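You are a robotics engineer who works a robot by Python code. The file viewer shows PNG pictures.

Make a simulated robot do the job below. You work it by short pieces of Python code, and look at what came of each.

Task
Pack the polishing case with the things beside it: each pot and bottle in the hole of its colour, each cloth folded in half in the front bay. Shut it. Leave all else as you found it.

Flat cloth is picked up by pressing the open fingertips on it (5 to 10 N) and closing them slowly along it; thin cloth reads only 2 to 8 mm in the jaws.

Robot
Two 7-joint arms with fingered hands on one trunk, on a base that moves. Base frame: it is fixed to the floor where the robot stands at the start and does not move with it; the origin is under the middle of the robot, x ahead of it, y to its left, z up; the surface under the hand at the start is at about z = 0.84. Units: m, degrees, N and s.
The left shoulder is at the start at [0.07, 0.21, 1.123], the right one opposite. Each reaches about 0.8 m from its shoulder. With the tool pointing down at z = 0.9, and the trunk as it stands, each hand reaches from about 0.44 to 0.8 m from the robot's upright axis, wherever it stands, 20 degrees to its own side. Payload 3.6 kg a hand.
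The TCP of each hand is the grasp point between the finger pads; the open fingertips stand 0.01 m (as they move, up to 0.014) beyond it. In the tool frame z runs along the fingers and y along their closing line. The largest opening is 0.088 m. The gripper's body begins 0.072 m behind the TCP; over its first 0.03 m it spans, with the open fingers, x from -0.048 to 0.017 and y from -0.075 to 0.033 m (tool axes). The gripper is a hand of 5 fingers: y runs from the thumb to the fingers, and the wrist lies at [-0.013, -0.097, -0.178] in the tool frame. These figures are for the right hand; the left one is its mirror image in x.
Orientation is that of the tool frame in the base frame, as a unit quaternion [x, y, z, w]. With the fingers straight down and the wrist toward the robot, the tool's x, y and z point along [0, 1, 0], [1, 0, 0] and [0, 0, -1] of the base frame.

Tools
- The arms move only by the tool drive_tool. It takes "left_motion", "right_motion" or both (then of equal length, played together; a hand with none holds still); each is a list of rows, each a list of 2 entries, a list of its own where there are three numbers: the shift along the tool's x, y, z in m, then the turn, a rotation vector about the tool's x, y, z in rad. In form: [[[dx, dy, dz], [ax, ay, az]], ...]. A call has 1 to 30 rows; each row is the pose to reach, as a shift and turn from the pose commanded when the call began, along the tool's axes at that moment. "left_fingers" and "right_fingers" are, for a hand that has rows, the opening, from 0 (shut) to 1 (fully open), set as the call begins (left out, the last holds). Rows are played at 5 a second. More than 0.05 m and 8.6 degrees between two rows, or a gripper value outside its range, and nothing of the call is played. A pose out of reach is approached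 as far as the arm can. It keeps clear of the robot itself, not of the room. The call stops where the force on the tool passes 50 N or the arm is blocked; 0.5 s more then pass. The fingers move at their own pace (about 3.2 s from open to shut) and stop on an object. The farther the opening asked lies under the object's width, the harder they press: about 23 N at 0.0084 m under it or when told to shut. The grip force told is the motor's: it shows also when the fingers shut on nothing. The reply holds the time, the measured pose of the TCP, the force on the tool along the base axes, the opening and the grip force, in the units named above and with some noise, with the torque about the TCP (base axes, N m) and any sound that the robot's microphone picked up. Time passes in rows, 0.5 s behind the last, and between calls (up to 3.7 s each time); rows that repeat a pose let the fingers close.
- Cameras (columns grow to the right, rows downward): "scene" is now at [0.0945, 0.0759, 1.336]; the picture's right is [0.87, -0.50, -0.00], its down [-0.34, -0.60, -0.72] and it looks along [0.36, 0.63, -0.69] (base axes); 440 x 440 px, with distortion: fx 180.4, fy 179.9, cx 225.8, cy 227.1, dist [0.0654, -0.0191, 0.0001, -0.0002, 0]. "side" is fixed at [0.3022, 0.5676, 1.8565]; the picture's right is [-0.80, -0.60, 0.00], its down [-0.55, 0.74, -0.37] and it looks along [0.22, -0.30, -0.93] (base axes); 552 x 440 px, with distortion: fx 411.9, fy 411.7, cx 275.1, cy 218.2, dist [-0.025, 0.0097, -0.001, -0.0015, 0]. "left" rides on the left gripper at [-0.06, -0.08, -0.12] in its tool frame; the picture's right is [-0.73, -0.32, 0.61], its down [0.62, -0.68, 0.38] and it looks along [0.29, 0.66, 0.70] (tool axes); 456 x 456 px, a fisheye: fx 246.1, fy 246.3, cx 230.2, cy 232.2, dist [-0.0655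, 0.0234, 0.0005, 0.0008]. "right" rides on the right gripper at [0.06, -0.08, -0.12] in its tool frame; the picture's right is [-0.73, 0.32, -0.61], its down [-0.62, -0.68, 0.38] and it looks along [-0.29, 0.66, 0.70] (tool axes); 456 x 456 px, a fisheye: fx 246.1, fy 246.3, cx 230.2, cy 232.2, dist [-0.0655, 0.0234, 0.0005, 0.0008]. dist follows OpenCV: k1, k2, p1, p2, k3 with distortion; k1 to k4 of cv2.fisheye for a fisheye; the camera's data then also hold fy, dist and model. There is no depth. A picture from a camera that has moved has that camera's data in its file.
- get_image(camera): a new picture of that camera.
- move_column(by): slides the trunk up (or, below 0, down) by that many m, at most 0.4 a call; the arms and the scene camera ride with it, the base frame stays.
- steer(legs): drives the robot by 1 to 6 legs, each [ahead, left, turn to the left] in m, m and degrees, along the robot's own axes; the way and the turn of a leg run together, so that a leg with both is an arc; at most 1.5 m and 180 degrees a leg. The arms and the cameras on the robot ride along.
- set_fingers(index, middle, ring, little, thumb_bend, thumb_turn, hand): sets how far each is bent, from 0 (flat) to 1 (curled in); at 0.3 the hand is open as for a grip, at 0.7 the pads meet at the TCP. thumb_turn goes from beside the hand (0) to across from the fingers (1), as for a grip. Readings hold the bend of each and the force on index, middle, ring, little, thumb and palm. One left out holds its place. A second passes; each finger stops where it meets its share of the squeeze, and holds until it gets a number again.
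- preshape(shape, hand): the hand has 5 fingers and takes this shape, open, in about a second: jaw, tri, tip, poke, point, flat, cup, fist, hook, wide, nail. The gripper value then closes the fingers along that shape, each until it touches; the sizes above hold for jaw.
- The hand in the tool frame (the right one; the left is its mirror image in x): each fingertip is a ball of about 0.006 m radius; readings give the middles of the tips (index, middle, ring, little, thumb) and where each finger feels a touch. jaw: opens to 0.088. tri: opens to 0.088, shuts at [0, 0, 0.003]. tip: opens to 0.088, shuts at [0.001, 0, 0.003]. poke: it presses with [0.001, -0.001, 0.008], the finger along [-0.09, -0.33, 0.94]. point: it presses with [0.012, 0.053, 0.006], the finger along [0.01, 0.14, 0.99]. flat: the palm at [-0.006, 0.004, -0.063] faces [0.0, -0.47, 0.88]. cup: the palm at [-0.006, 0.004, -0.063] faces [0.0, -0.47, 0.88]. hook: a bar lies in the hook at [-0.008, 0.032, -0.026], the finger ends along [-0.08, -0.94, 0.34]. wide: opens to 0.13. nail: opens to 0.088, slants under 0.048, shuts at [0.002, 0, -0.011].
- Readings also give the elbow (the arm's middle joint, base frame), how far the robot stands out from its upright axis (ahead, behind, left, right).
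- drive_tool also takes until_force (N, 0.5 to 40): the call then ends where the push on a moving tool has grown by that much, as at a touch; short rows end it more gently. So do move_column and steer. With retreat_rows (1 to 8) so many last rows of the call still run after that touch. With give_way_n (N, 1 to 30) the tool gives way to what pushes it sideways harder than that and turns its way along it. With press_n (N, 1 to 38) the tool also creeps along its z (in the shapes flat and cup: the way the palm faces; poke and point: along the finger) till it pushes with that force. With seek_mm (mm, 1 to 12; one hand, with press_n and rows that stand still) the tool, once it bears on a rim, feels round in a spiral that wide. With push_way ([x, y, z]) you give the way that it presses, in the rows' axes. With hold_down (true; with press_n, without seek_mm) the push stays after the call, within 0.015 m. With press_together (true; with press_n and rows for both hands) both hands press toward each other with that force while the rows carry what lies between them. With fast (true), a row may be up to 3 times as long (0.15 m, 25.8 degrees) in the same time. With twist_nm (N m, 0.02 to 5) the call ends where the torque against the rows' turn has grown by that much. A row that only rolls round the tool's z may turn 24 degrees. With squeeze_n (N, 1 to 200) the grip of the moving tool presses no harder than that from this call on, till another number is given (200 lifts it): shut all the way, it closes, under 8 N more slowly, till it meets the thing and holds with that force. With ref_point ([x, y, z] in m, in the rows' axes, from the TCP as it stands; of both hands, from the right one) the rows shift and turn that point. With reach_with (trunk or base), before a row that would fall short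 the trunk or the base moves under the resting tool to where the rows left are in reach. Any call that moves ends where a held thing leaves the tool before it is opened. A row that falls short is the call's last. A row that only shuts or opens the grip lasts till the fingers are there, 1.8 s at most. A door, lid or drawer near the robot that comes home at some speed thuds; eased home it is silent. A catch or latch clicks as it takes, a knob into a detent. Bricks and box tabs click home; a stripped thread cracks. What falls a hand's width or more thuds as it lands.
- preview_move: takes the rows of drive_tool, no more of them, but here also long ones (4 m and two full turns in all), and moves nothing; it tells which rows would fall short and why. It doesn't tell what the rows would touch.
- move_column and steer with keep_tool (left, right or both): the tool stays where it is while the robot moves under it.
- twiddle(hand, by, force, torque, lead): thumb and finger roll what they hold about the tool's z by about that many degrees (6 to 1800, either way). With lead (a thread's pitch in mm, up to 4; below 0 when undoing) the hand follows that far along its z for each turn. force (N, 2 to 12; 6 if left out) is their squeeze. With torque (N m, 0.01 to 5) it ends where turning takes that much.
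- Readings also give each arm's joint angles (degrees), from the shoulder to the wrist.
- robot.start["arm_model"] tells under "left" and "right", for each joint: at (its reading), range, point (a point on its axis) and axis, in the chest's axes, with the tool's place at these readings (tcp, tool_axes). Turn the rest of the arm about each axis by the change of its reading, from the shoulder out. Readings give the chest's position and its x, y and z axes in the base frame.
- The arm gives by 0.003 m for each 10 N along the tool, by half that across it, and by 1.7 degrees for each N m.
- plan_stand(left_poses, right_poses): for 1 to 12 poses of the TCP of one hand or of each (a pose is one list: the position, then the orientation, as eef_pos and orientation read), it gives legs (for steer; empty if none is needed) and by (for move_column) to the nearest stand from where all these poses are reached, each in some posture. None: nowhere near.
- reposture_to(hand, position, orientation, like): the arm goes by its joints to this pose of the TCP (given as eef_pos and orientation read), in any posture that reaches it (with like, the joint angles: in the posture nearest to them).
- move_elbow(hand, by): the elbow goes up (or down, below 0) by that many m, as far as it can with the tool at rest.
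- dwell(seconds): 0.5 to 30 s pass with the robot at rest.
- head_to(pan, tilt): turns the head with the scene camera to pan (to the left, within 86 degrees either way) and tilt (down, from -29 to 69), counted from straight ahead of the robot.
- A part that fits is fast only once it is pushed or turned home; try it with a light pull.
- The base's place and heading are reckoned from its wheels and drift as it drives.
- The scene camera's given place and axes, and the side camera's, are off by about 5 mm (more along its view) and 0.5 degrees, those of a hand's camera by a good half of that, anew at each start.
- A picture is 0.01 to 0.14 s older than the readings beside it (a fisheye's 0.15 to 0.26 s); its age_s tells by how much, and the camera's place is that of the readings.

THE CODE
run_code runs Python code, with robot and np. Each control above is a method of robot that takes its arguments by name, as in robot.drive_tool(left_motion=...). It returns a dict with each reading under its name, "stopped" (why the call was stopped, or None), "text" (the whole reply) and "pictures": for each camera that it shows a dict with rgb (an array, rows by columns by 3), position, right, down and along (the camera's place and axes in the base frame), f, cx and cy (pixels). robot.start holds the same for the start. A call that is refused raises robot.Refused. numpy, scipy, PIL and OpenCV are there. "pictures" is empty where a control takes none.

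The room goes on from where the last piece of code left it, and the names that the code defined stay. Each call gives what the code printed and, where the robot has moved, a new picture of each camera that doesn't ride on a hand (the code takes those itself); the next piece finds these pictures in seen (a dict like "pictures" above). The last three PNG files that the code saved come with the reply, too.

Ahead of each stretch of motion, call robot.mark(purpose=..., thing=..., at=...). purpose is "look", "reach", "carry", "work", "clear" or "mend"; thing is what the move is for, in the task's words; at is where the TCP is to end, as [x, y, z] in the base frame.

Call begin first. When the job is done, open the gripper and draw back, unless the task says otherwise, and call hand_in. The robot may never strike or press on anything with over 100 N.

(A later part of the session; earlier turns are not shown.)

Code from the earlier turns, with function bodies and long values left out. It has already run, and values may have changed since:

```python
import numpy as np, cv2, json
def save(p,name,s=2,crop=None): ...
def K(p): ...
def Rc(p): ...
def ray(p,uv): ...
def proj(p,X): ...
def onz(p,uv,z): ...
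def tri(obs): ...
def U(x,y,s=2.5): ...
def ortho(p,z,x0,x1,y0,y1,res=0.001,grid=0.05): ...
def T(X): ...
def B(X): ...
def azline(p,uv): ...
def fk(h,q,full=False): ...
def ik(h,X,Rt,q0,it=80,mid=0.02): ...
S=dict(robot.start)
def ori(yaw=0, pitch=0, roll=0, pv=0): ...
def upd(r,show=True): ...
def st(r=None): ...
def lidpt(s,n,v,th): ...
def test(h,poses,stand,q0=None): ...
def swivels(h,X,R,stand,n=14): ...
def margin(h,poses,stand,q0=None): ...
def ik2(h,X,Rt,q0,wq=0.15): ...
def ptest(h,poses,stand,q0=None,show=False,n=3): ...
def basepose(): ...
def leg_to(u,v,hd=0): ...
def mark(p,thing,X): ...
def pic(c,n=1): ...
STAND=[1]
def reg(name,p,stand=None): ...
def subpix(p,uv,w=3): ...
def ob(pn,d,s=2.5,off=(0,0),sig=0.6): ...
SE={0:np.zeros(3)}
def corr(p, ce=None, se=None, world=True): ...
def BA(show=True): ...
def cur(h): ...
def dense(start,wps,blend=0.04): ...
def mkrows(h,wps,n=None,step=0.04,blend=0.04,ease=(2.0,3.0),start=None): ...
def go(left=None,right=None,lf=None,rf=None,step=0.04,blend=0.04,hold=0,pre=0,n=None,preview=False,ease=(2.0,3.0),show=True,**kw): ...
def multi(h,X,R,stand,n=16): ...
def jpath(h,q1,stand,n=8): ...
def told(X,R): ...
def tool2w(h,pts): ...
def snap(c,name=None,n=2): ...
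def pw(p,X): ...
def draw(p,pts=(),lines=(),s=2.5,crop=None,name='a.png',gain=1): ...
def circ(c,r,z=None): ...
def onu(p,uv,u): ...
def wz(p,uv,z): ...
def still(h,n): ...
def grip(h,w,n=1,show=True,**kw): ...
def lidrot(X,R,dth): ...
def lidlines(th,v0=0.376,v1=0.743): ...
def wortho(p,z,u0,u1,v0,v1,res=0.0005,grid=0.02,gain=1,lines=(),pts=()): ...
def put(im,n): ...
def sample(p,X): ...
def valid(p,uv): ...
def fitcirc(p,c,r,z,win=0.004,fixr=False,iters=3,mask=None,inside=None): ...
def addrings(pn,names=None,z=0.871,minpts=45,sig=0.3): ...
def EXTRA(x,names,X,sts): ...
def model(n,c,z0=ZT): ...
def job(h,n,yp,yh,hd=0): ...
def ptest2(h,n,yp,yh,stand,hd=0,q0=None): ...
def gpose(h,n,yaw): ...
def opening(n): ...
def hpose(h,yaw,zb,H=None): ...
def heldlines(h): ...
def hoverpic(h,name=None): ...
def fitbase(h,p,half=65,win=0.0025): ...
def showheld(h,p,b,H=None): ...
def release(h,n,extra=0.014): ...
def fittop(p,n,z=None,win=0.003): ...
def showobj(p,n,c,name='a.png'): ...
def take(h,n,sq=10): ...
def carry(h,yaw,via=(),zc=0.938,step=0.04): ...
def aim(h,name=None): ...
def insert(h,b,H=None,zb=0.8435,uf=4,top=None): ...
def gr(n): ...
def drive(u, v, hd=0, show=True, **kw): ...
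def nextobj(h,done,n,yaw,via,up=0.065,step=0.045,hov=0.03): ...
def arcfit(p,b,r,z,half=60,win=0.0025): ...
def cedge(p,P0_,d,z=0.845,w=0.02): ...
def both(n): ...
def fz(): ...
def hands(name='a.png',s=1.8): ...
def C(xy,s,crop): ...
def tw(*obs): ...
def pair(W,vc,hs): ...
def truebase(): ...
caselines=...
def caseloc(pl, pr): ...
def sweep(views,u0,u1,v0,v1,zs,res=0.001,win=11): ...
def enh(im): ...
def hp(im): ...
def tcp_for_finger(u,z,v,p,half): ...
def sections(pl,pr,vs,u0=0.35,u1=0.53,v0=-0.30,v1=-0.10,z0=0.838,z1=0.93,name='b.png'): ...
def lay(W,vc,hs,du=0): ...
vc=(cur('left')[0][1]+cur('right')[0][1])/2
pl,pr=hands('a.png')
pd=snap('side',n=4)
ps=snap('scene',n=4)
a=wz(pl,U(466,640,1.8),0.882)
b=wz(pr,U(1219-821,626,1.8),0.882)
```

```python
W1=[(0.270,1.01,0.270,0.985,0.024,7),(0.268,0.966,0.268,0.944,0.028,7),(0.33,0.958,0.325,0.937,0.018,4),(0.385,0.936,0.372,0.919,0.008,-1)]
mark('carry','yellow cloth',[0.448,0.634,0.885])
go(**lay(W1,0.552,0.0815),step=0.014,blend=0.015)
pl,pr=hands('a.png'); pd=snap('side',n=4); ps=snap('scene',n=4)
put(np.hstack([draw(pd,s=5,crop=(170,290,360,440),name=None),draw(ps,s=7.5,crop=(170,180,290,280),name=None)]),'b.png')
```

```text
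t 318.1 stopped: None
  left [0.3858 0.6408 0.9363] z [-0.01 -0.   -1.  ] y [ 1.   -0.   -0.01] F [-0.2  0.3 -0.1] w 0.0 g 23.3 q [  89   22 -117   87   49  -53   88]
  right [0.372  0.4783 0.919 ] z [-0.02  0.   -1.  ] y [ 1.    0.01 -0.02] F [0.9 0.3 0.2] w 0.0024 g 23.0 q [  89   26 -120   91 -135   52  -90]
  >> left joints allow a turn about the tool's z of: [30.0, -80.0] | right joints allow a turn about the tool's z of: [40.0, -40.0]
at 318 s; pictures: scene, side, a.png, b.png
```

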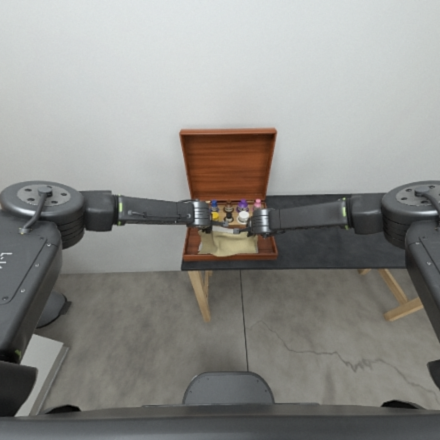

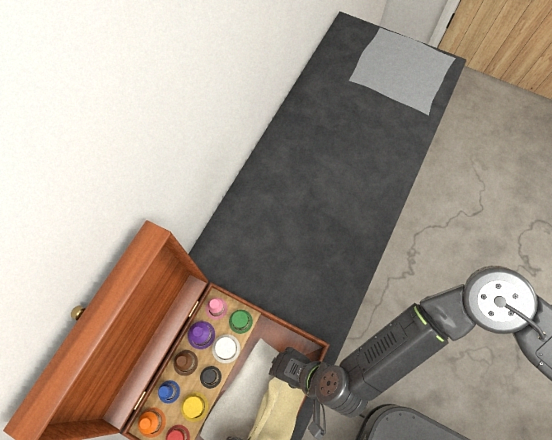

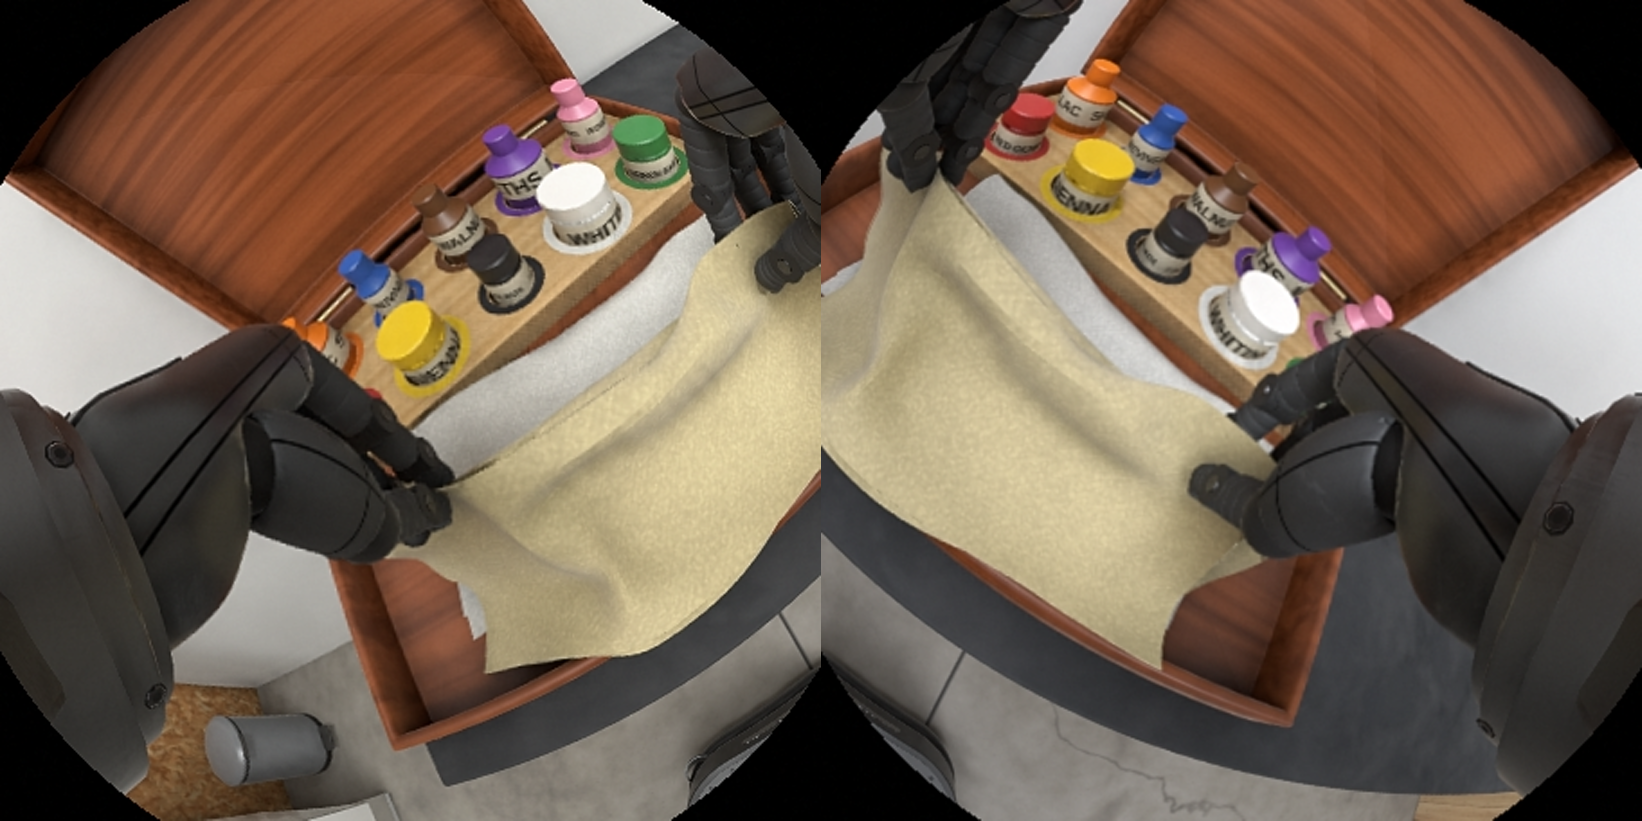

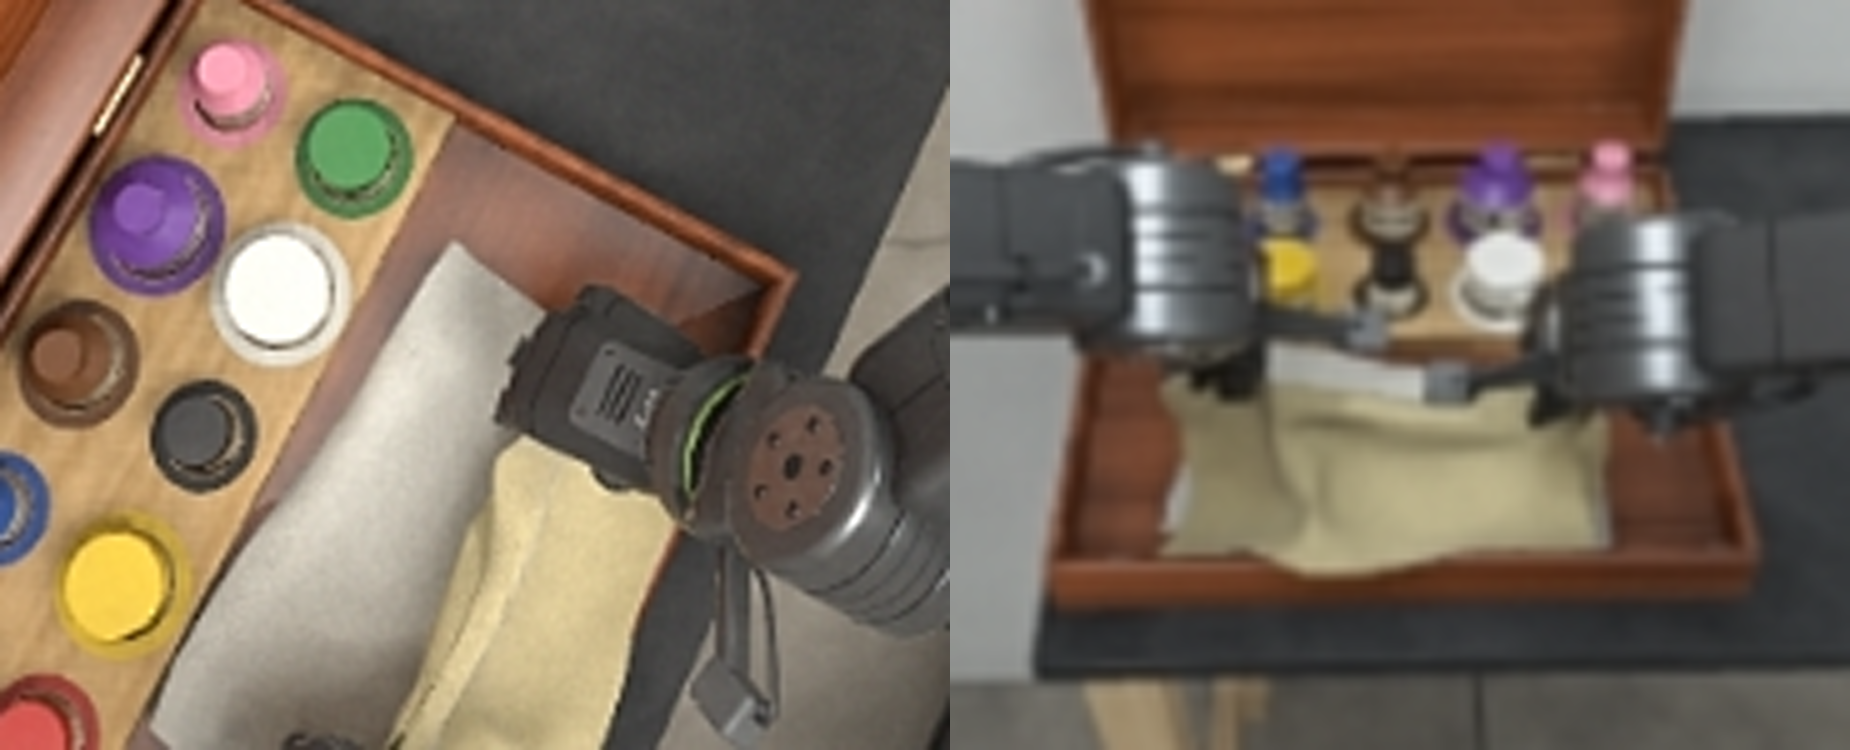

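```python
W2=[(0.425,0.906,0.404,0.898,0.004,-5),(0.448,0.885,0.424,0.884,0.002,-8)]
go(**lay(W2,0.552,0.0815),step=0.012,blend=0.015)
pl,pr=hands('a.png'); pd=snap('side',n=4); ps=snap('scene',n=4)
put(np.hstack([draw(pd,s=5,crop=(170,290,360,440),name=None),draw(ps,s=7.5,crop=(170,180,290,280),name=None)]),'b.png')
```

```text
t 321.2 stopped: None
  left [0.4478 0.6358 0.8841] z [-0.14 -0.   -0.99] y [ 0.99  0.   -0.14] F [ 0.3  0.7 -0.5] w 0.0 g 22.5 q [  79    8 -112   49   71  -45   57]
  right [0.4245 0.4719 0.8837] z [-0.14  0.   -0.99] y [ 0.99 -0.   -0.14] F [ 0.2 -0.3  0.4] w 0.0024 g 22.6 q [  83   17 -118   64 -114   43 -113]
  >> left joints allow a turn about the tool's z of: [40.0, -30.0] | right joints allow a turn about the tool's z of: [40.0, -30.0]
at 321 s; pictures: scene, side, a.png, b.png
```

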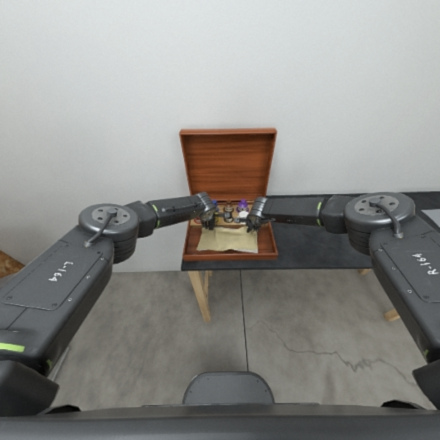

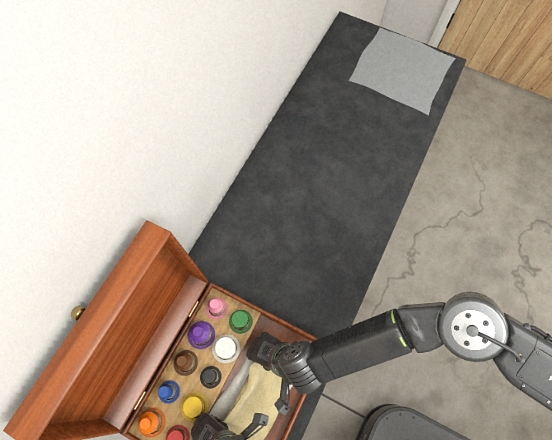

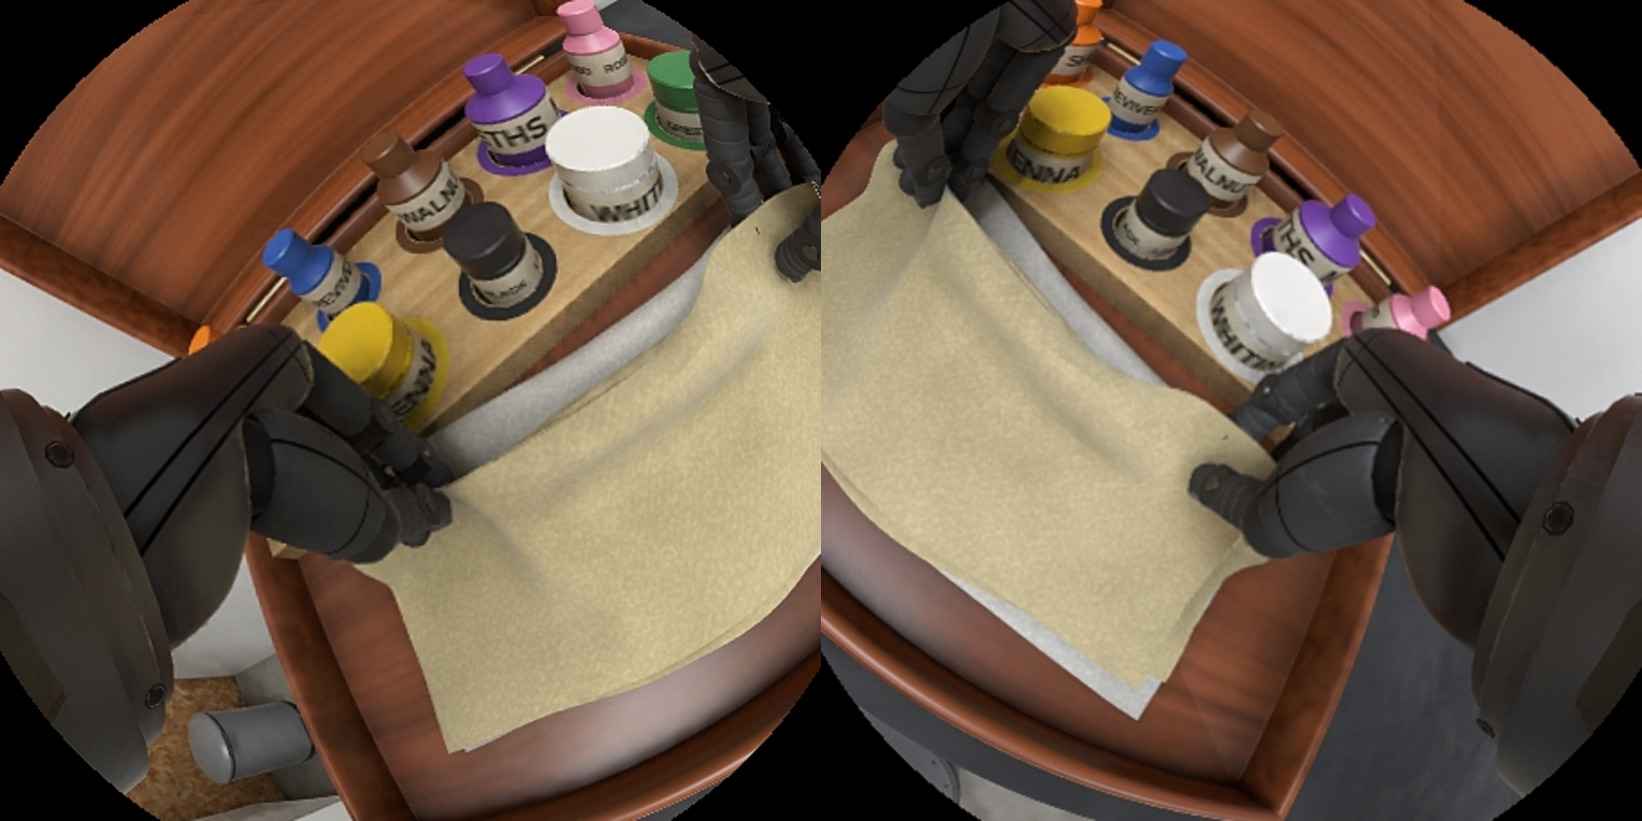

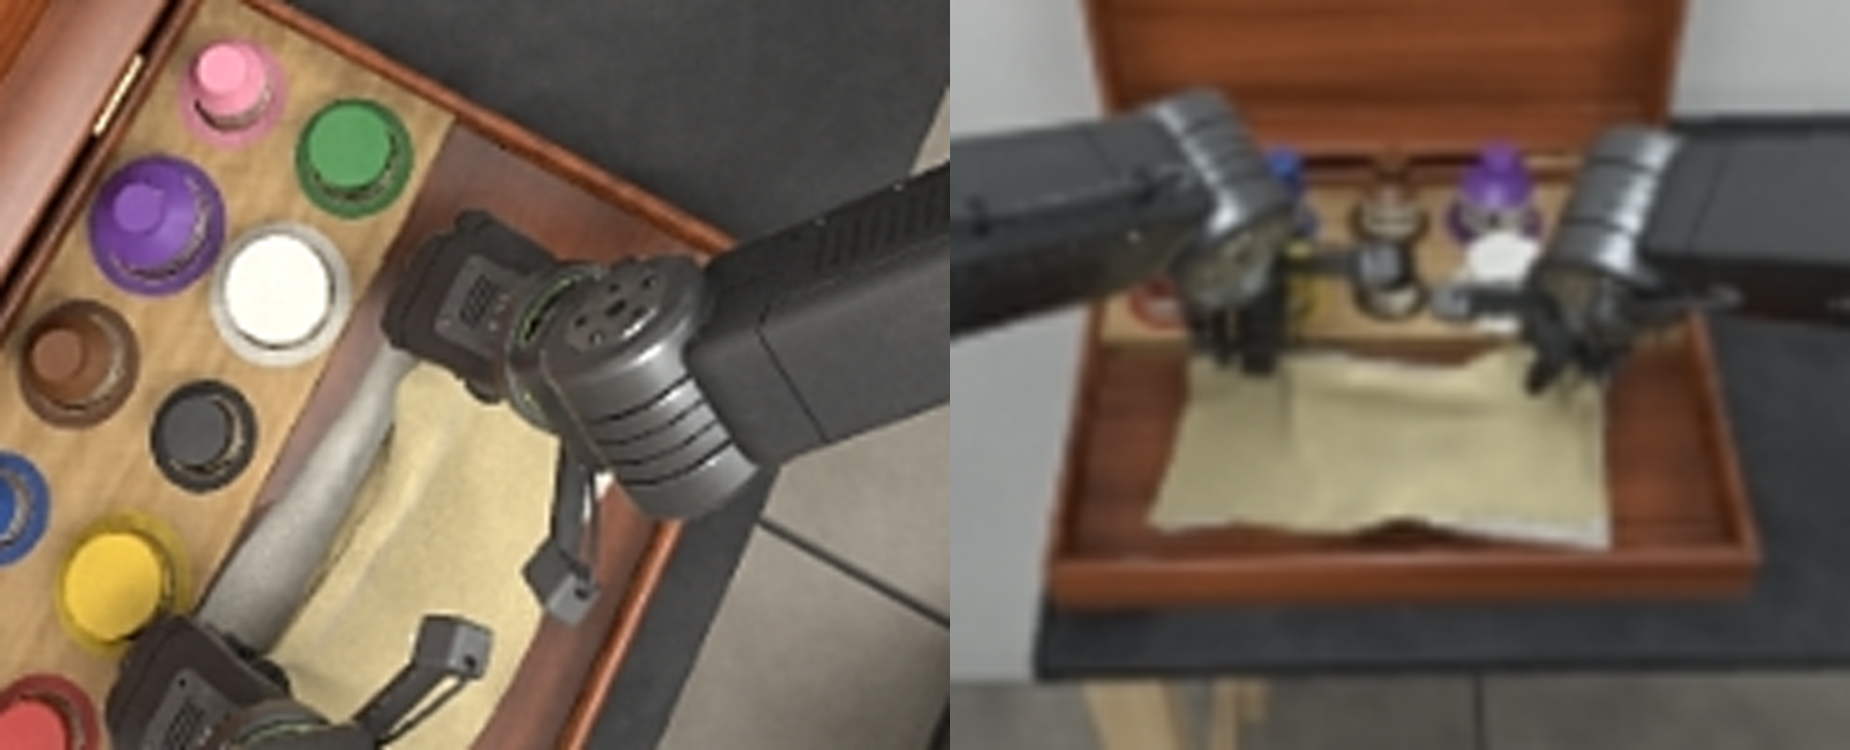

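```python
mark('clear','yellow cloth',[0.40,0.645,0.985])
upd(robot.drive_tool(**both(4),left_fingers=0.25,right_fingers=0.42),False)
go(left=[([0.449,0.636,0.90],ori(0,-7)),([0.44,0.638,0.94],ori(0,-2)),([0.41,0.645,0.985],ori(0,0))],
   right=[([0.438,0.472,0.902],ori(0,-8)),([0.438,0.470,0.94],ori(0,-3)),([0.41,0.459,0.985],ori(0,0))],step=0.018,blend=0.015,lf=0.45,rf=0.45)
pl,pr=hands('a.png'); pd=snap('side',n=4); ps=snap('scene',n=4)
put(np.hstack([draw(pd,s=5,crop=(170,290,360,440),name=None),draw(ps,s=7.5,crop=(170,180,290,280),name=None)]),'b.png')
```

```text
t 325.5 stopped: None
  left [0.4091 0.6451 0.9861] z [ 0.  0. -1.] y [1. 0. 0.] F [ 0.1  0.5 -0.2] w 0.0384 g 0.0 q [  94   23 -115   85   56  -54   81]
  right [0.4103 0.4602 0.9852] z [-0. -0. -1.] y [ 1. -0. -0.] F [ 0.5 -0.1 -0.2] w 0.0387 g 0.0 q [  97   27 -119   87 -123   50 -100]
  >> left joints allow a turn about the tool's z of: [30.0, -70.0] | right joints allow a turn about the tool's z of: [80.0, -30.0]
at 325 s; pictures: scene, side, a.png, b.png
```

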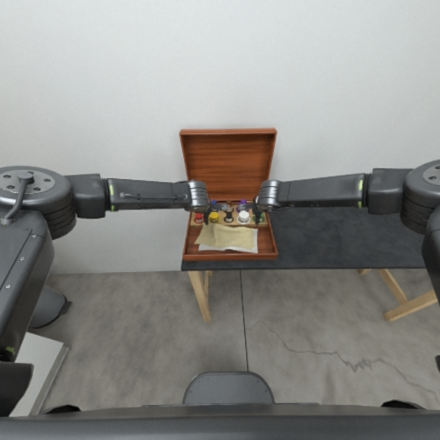

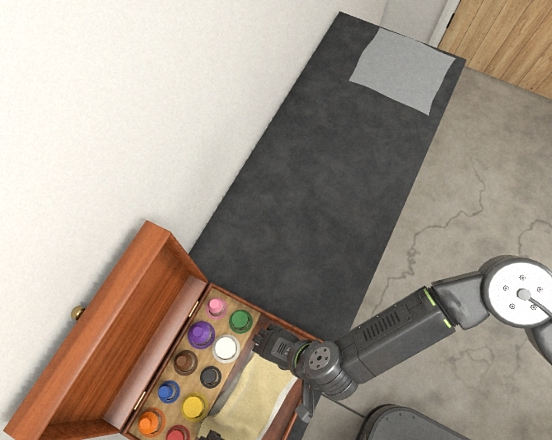

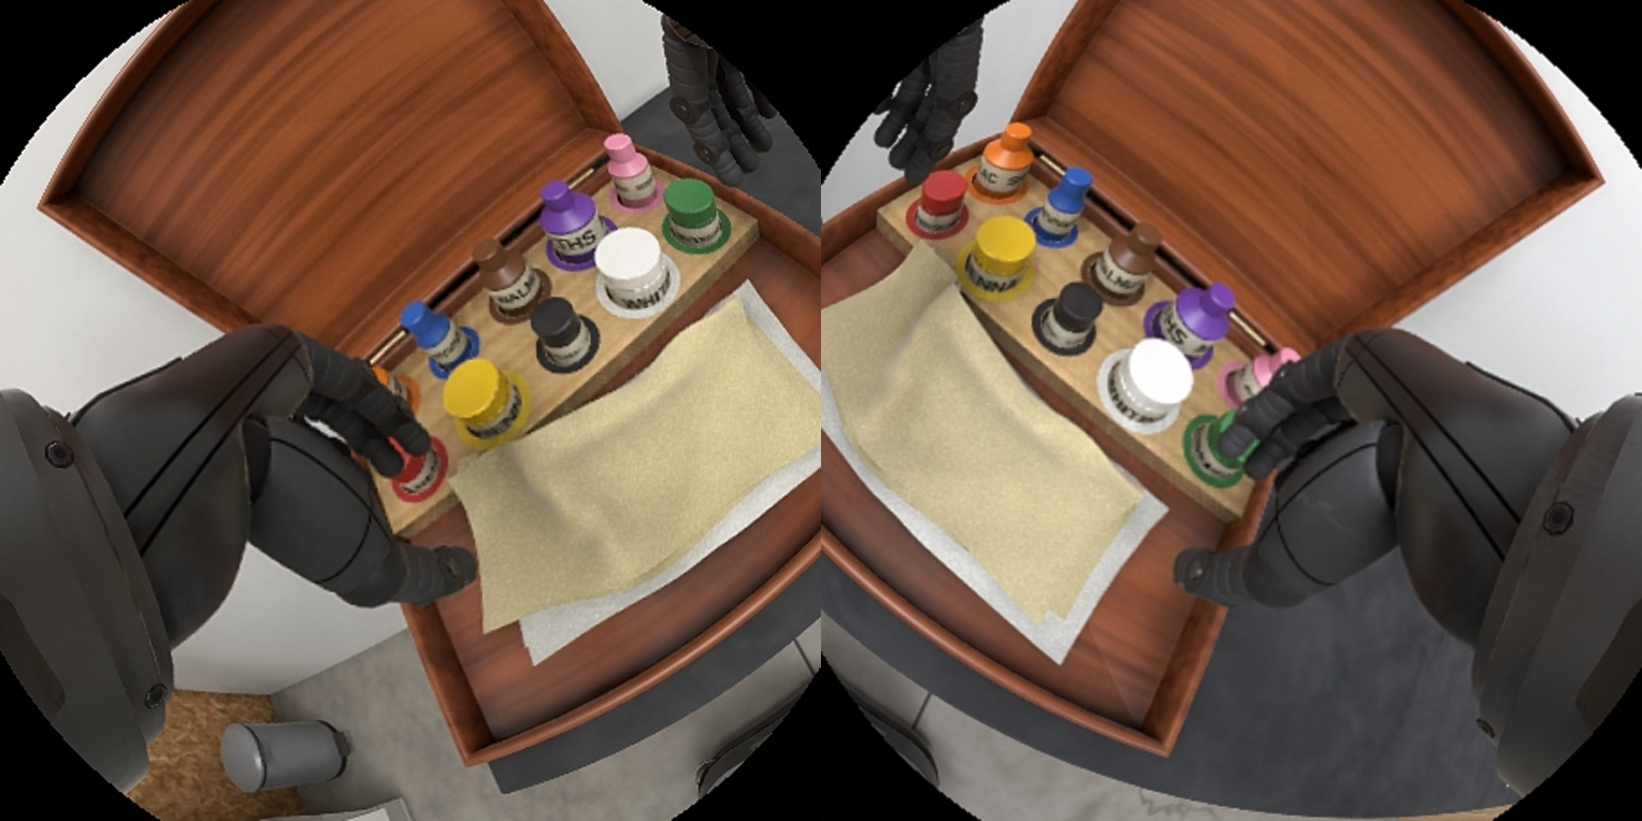

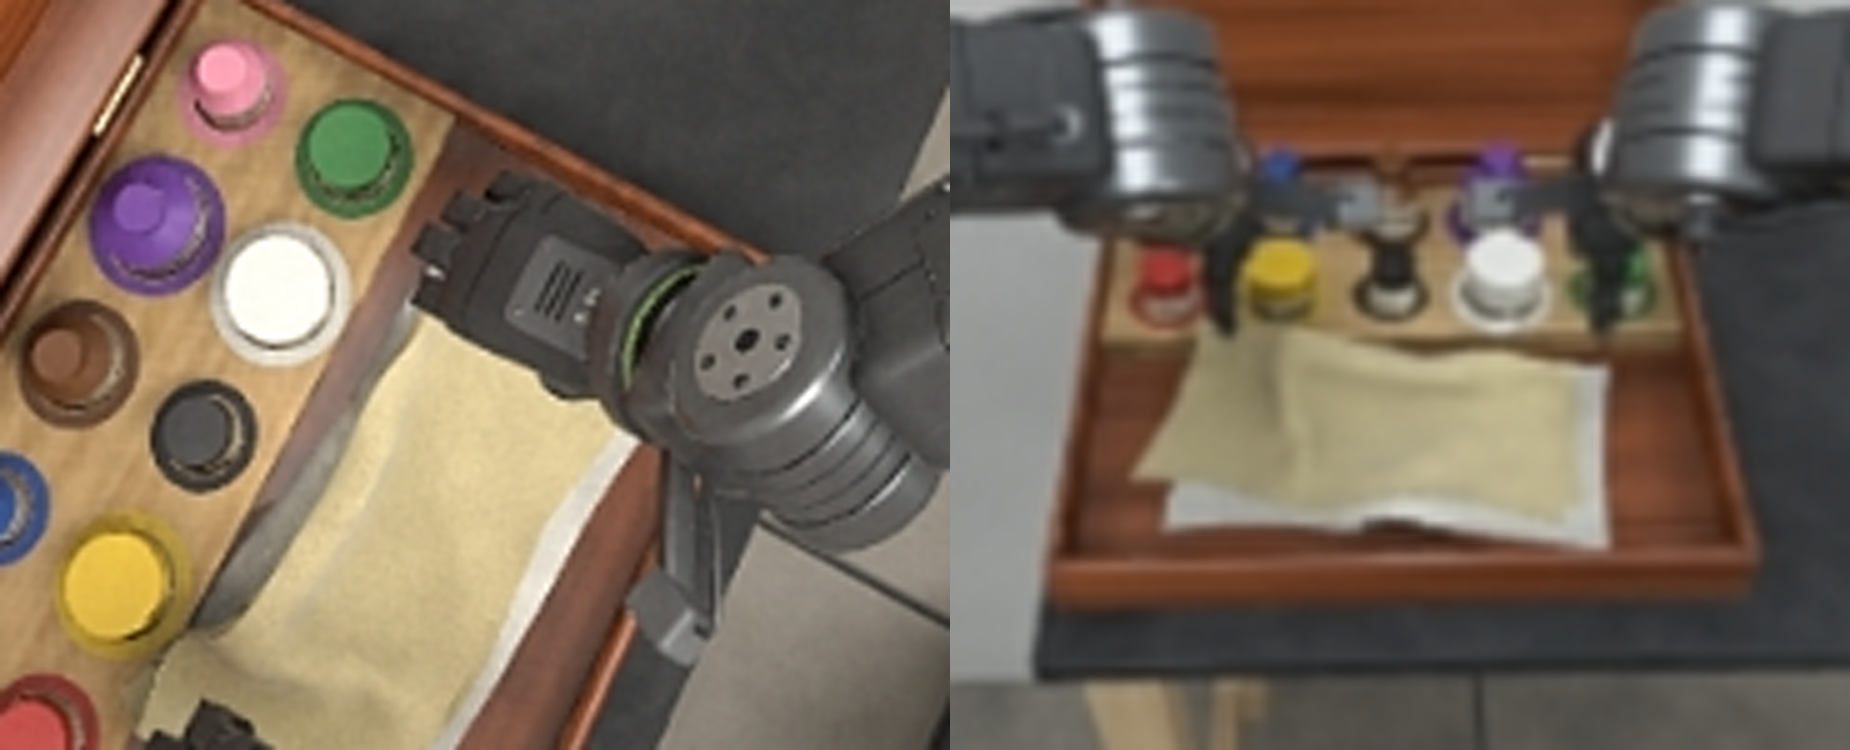

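```python
pl=snap('left',n=8); pr=snap('right',n=8); pd=snap('side',n=8)
put(np.vstack([np.hstack([enh(wortho(p,z,0.31,0.53,0.40,0.74,res=0.0005)) for p in(pl,pr,pd)]) for z in(0.86,0.88)]),'a.png')
def sections2(pl,pr,vs,u0,u1,z0,z1,name='b.png',sx=7):
    sections(pl,pr,vs,u0=u0,u1=u1,v0=min(vs)-0.02,v1=max(vs)+0.02,z0=z0,z1=z1,name=name)
sections2(pl,pr,(0.675,0.66,0.645,0.63,0.61,0.58,0.53,0.48),0.33,0.51,0.84,0.92)
put(np.hstack([draw(pl,s=5,crop=(230,200,400,390),name=None),draw(pr,s=5,crop=(0,110,170,300),name=None)]),'c.png')
```

```text
at 325 s; pictures: b.png, c.png
```

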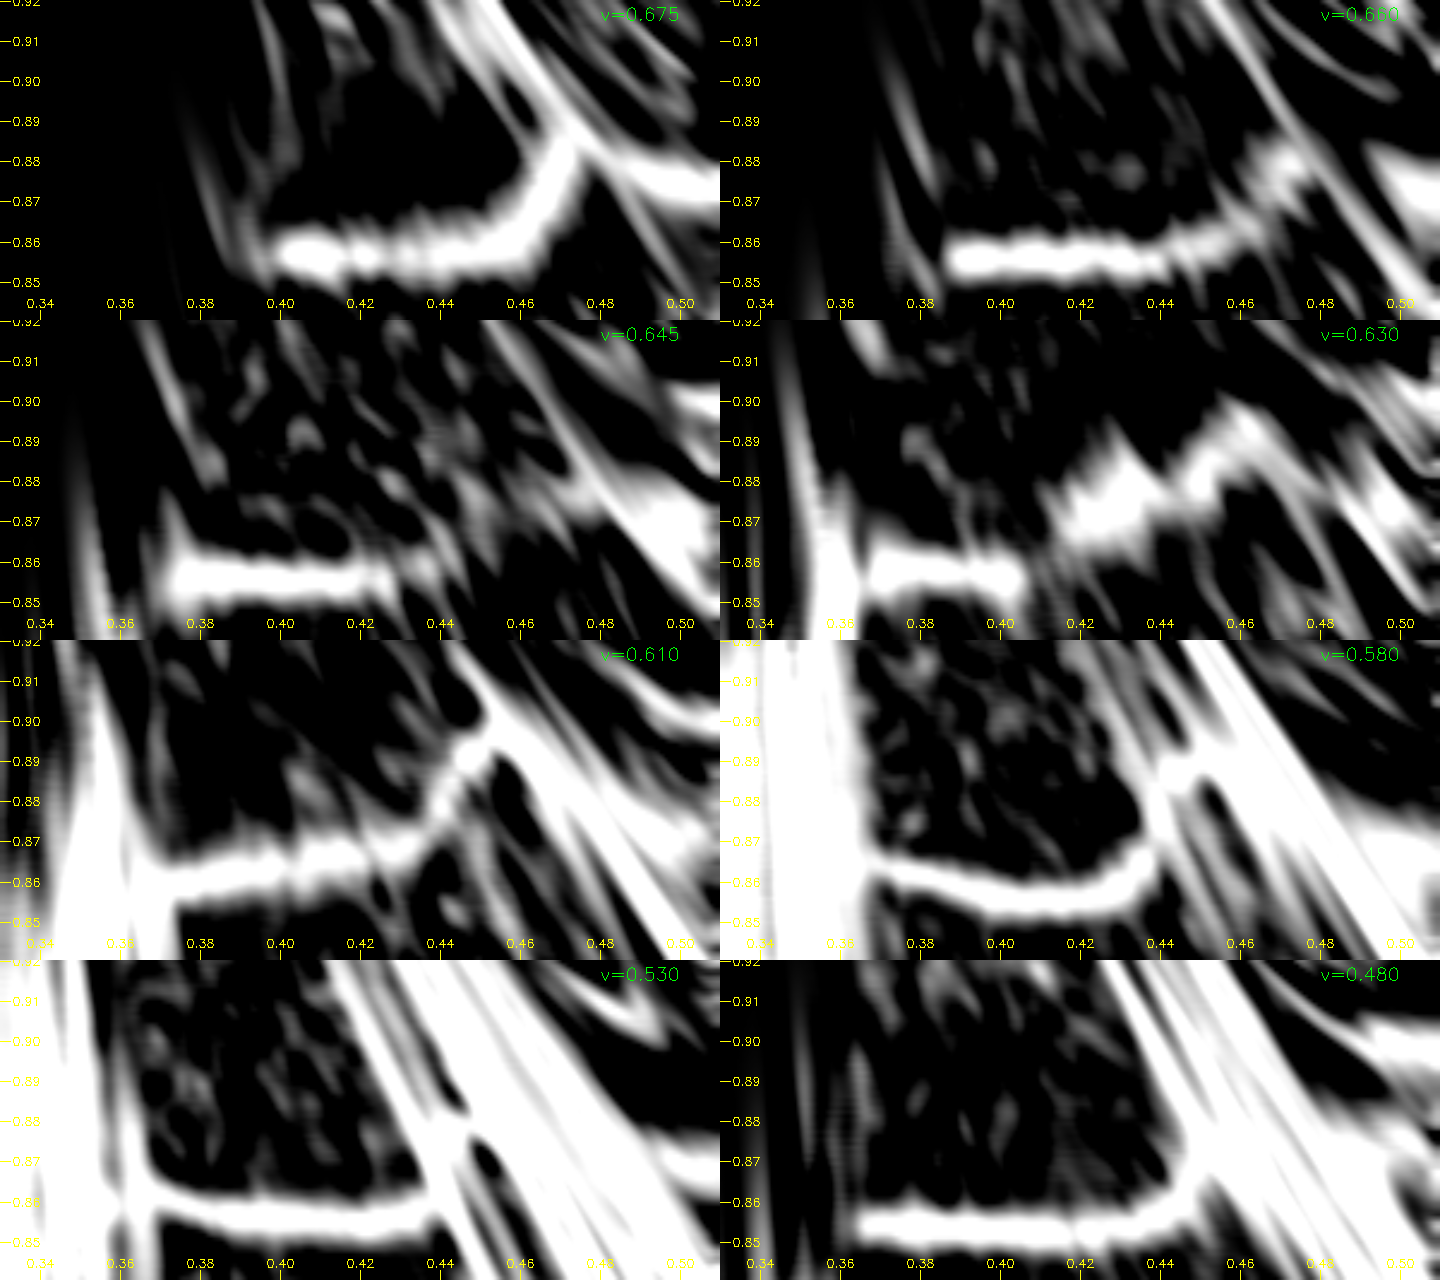

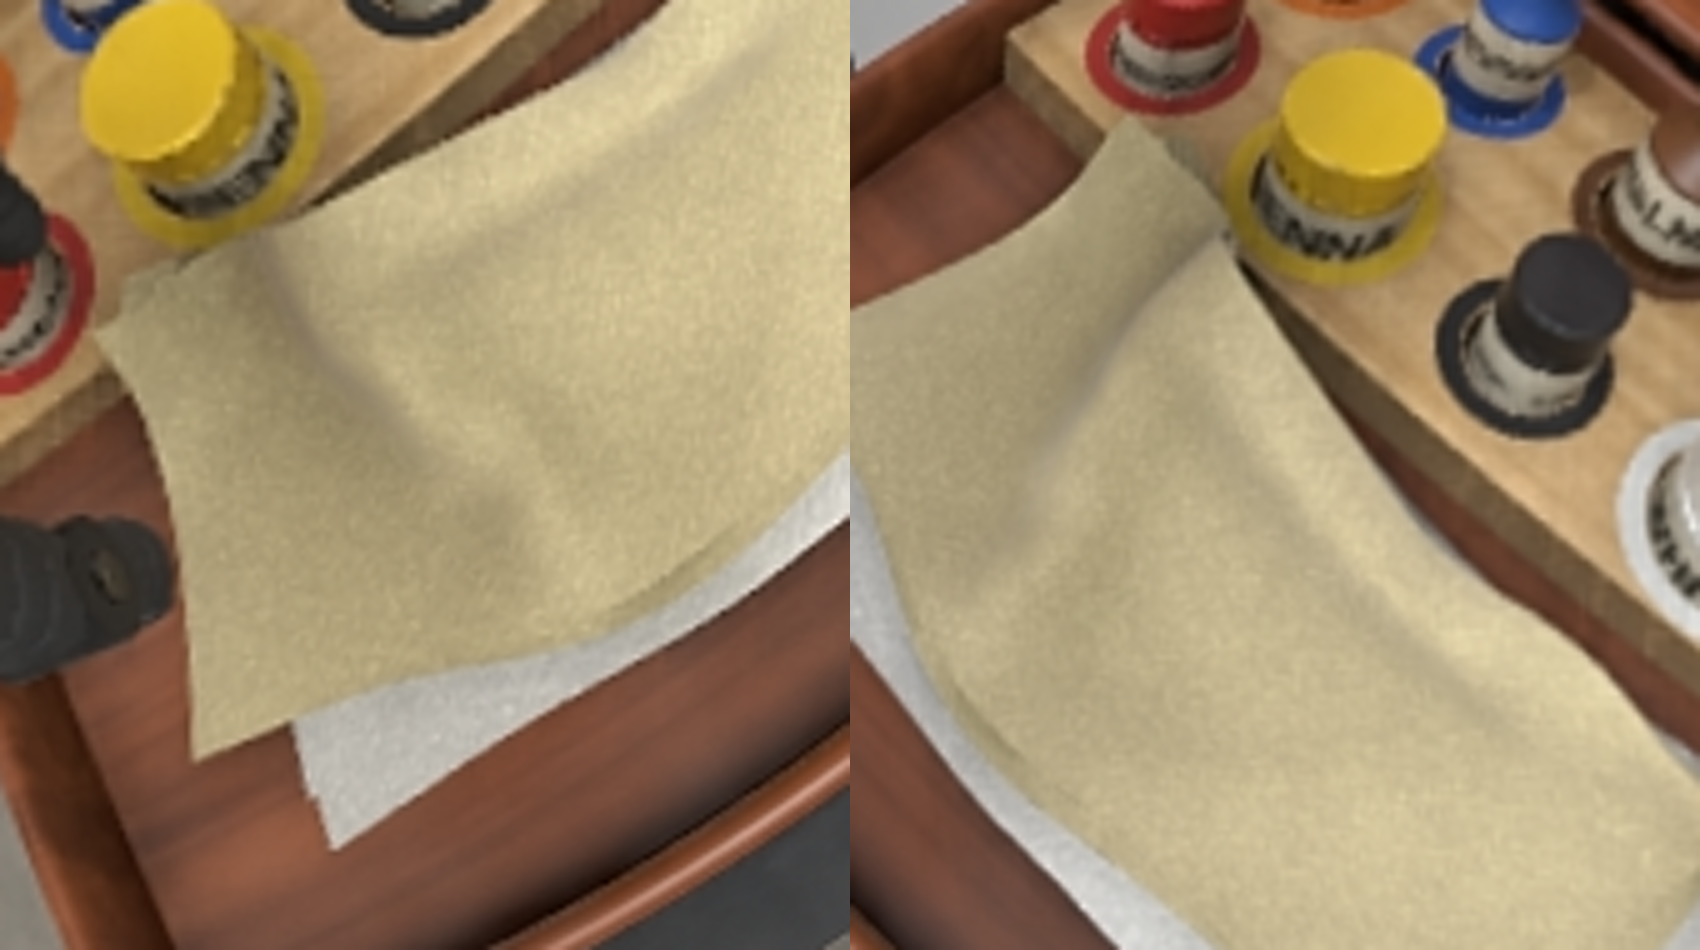

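```python
put(np.hstack([enh(wortho(p,0.857,0.31,0.53,0.42,0.74,res=0.0005)) for p in(pl,pd)]),'a.png')
put(enh(draw(pd,s=12,crop=(180,370,290,440),name=None)),'b.png')
```

```text
at 325 s; pictures: a.png, b.png
```

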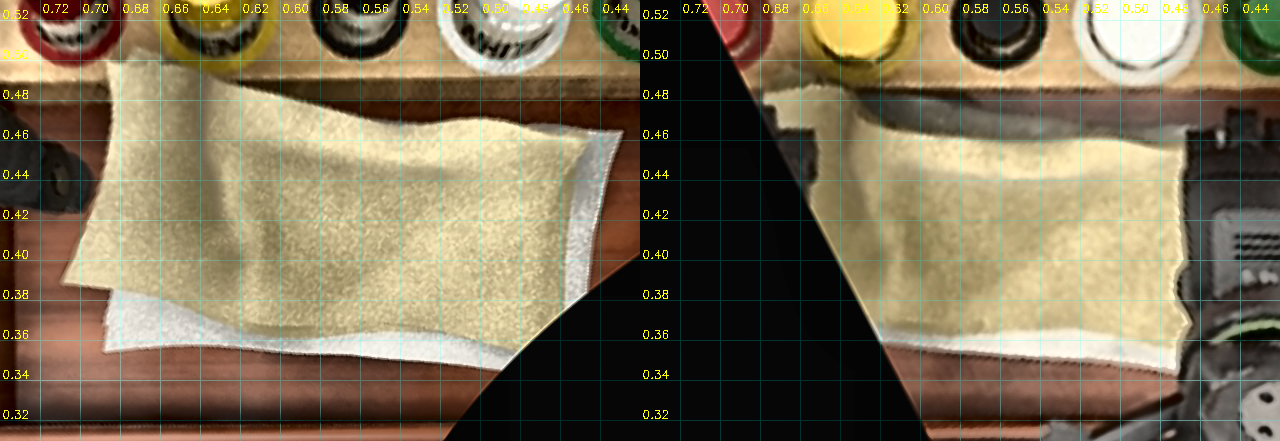

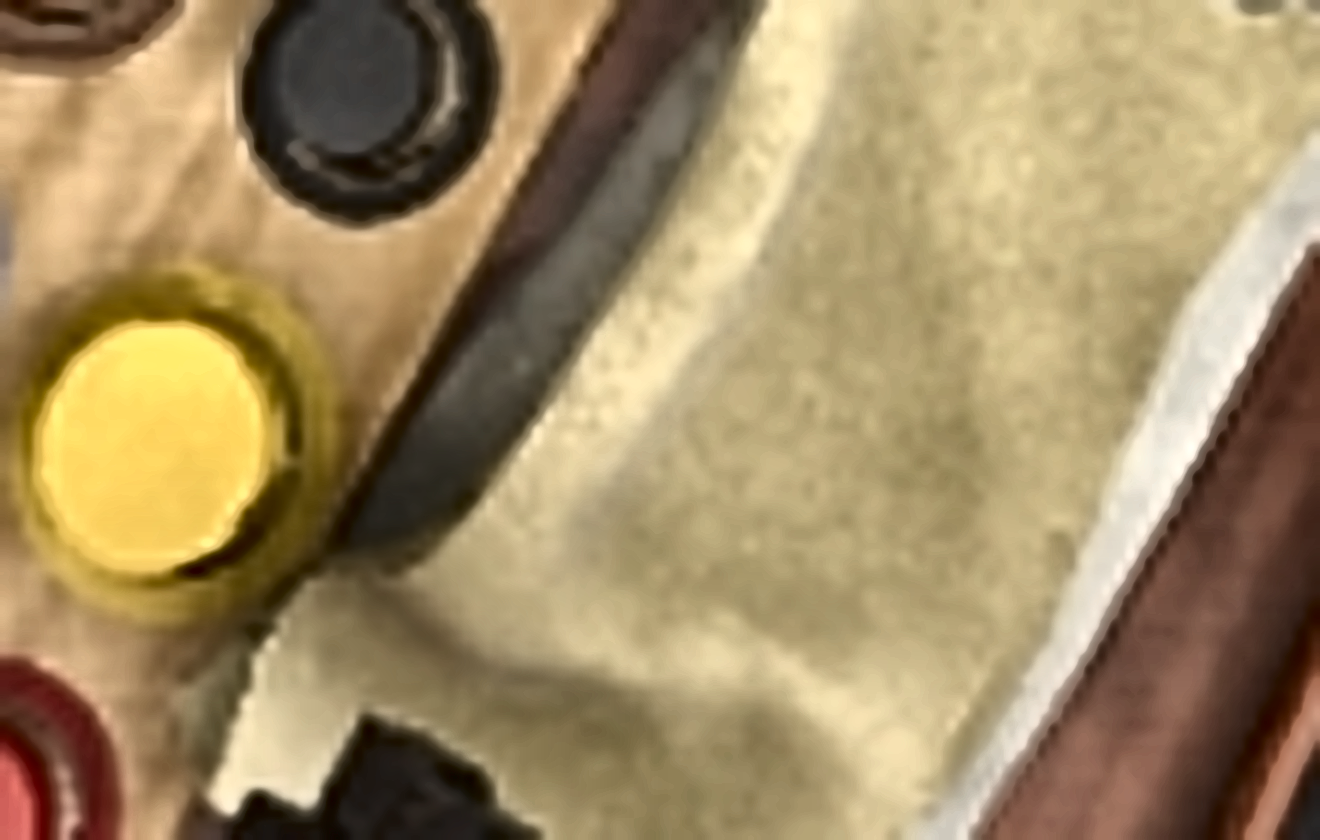

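```python
ps=snap('scene',n=4)
put(draw(ps,s=3,name=None,gain=1.2),'a.png')
print([wz(ps,(68,344),z).round(2) for z in(0,0.3,0.6,0.9)])
print('elbow',T(S['left_elbow']))
LK=(np.array([0.525,0.838,0.885]),ori(-48))
go(left=[([0.46,0.79,0.975],ori(-22)),([0.51,0.835,0.94],ori(-42)),LK],step=0.035,preview=True)
```

```text
[array([0.19, 1.65, 0.  ]), array([0.14, 1.43, 0.3 ]), array([0.08, 1.21, 0.6 ]), array([0.03, 0.99, 0.9 ])]
elbow [0.1598 0.8748 1.278 ]
12 rows: left hand would fall short: row 9, 10, 11, 12 (row 9: the arm is stretched; short by 0.021 m and 5.0 degrees; no clear posture reaches the last pose from here; it does with the base 0.1 m ahead and 0.0 to the left and the trunk moved by -0.15; with reach_with the robot looks for a place from which the rows are in reach)
left fingertips at the last pose, as now bent (base frame): [[0.415, 0.89, 0.881], [0.425, 0.9, 0.881], [0.434, 0.912, 0.884], [0.443, 0.92, 0.894], [0.379, 0.926, 0.881]]
at 325 s; pictures: scene, side, a.png
```

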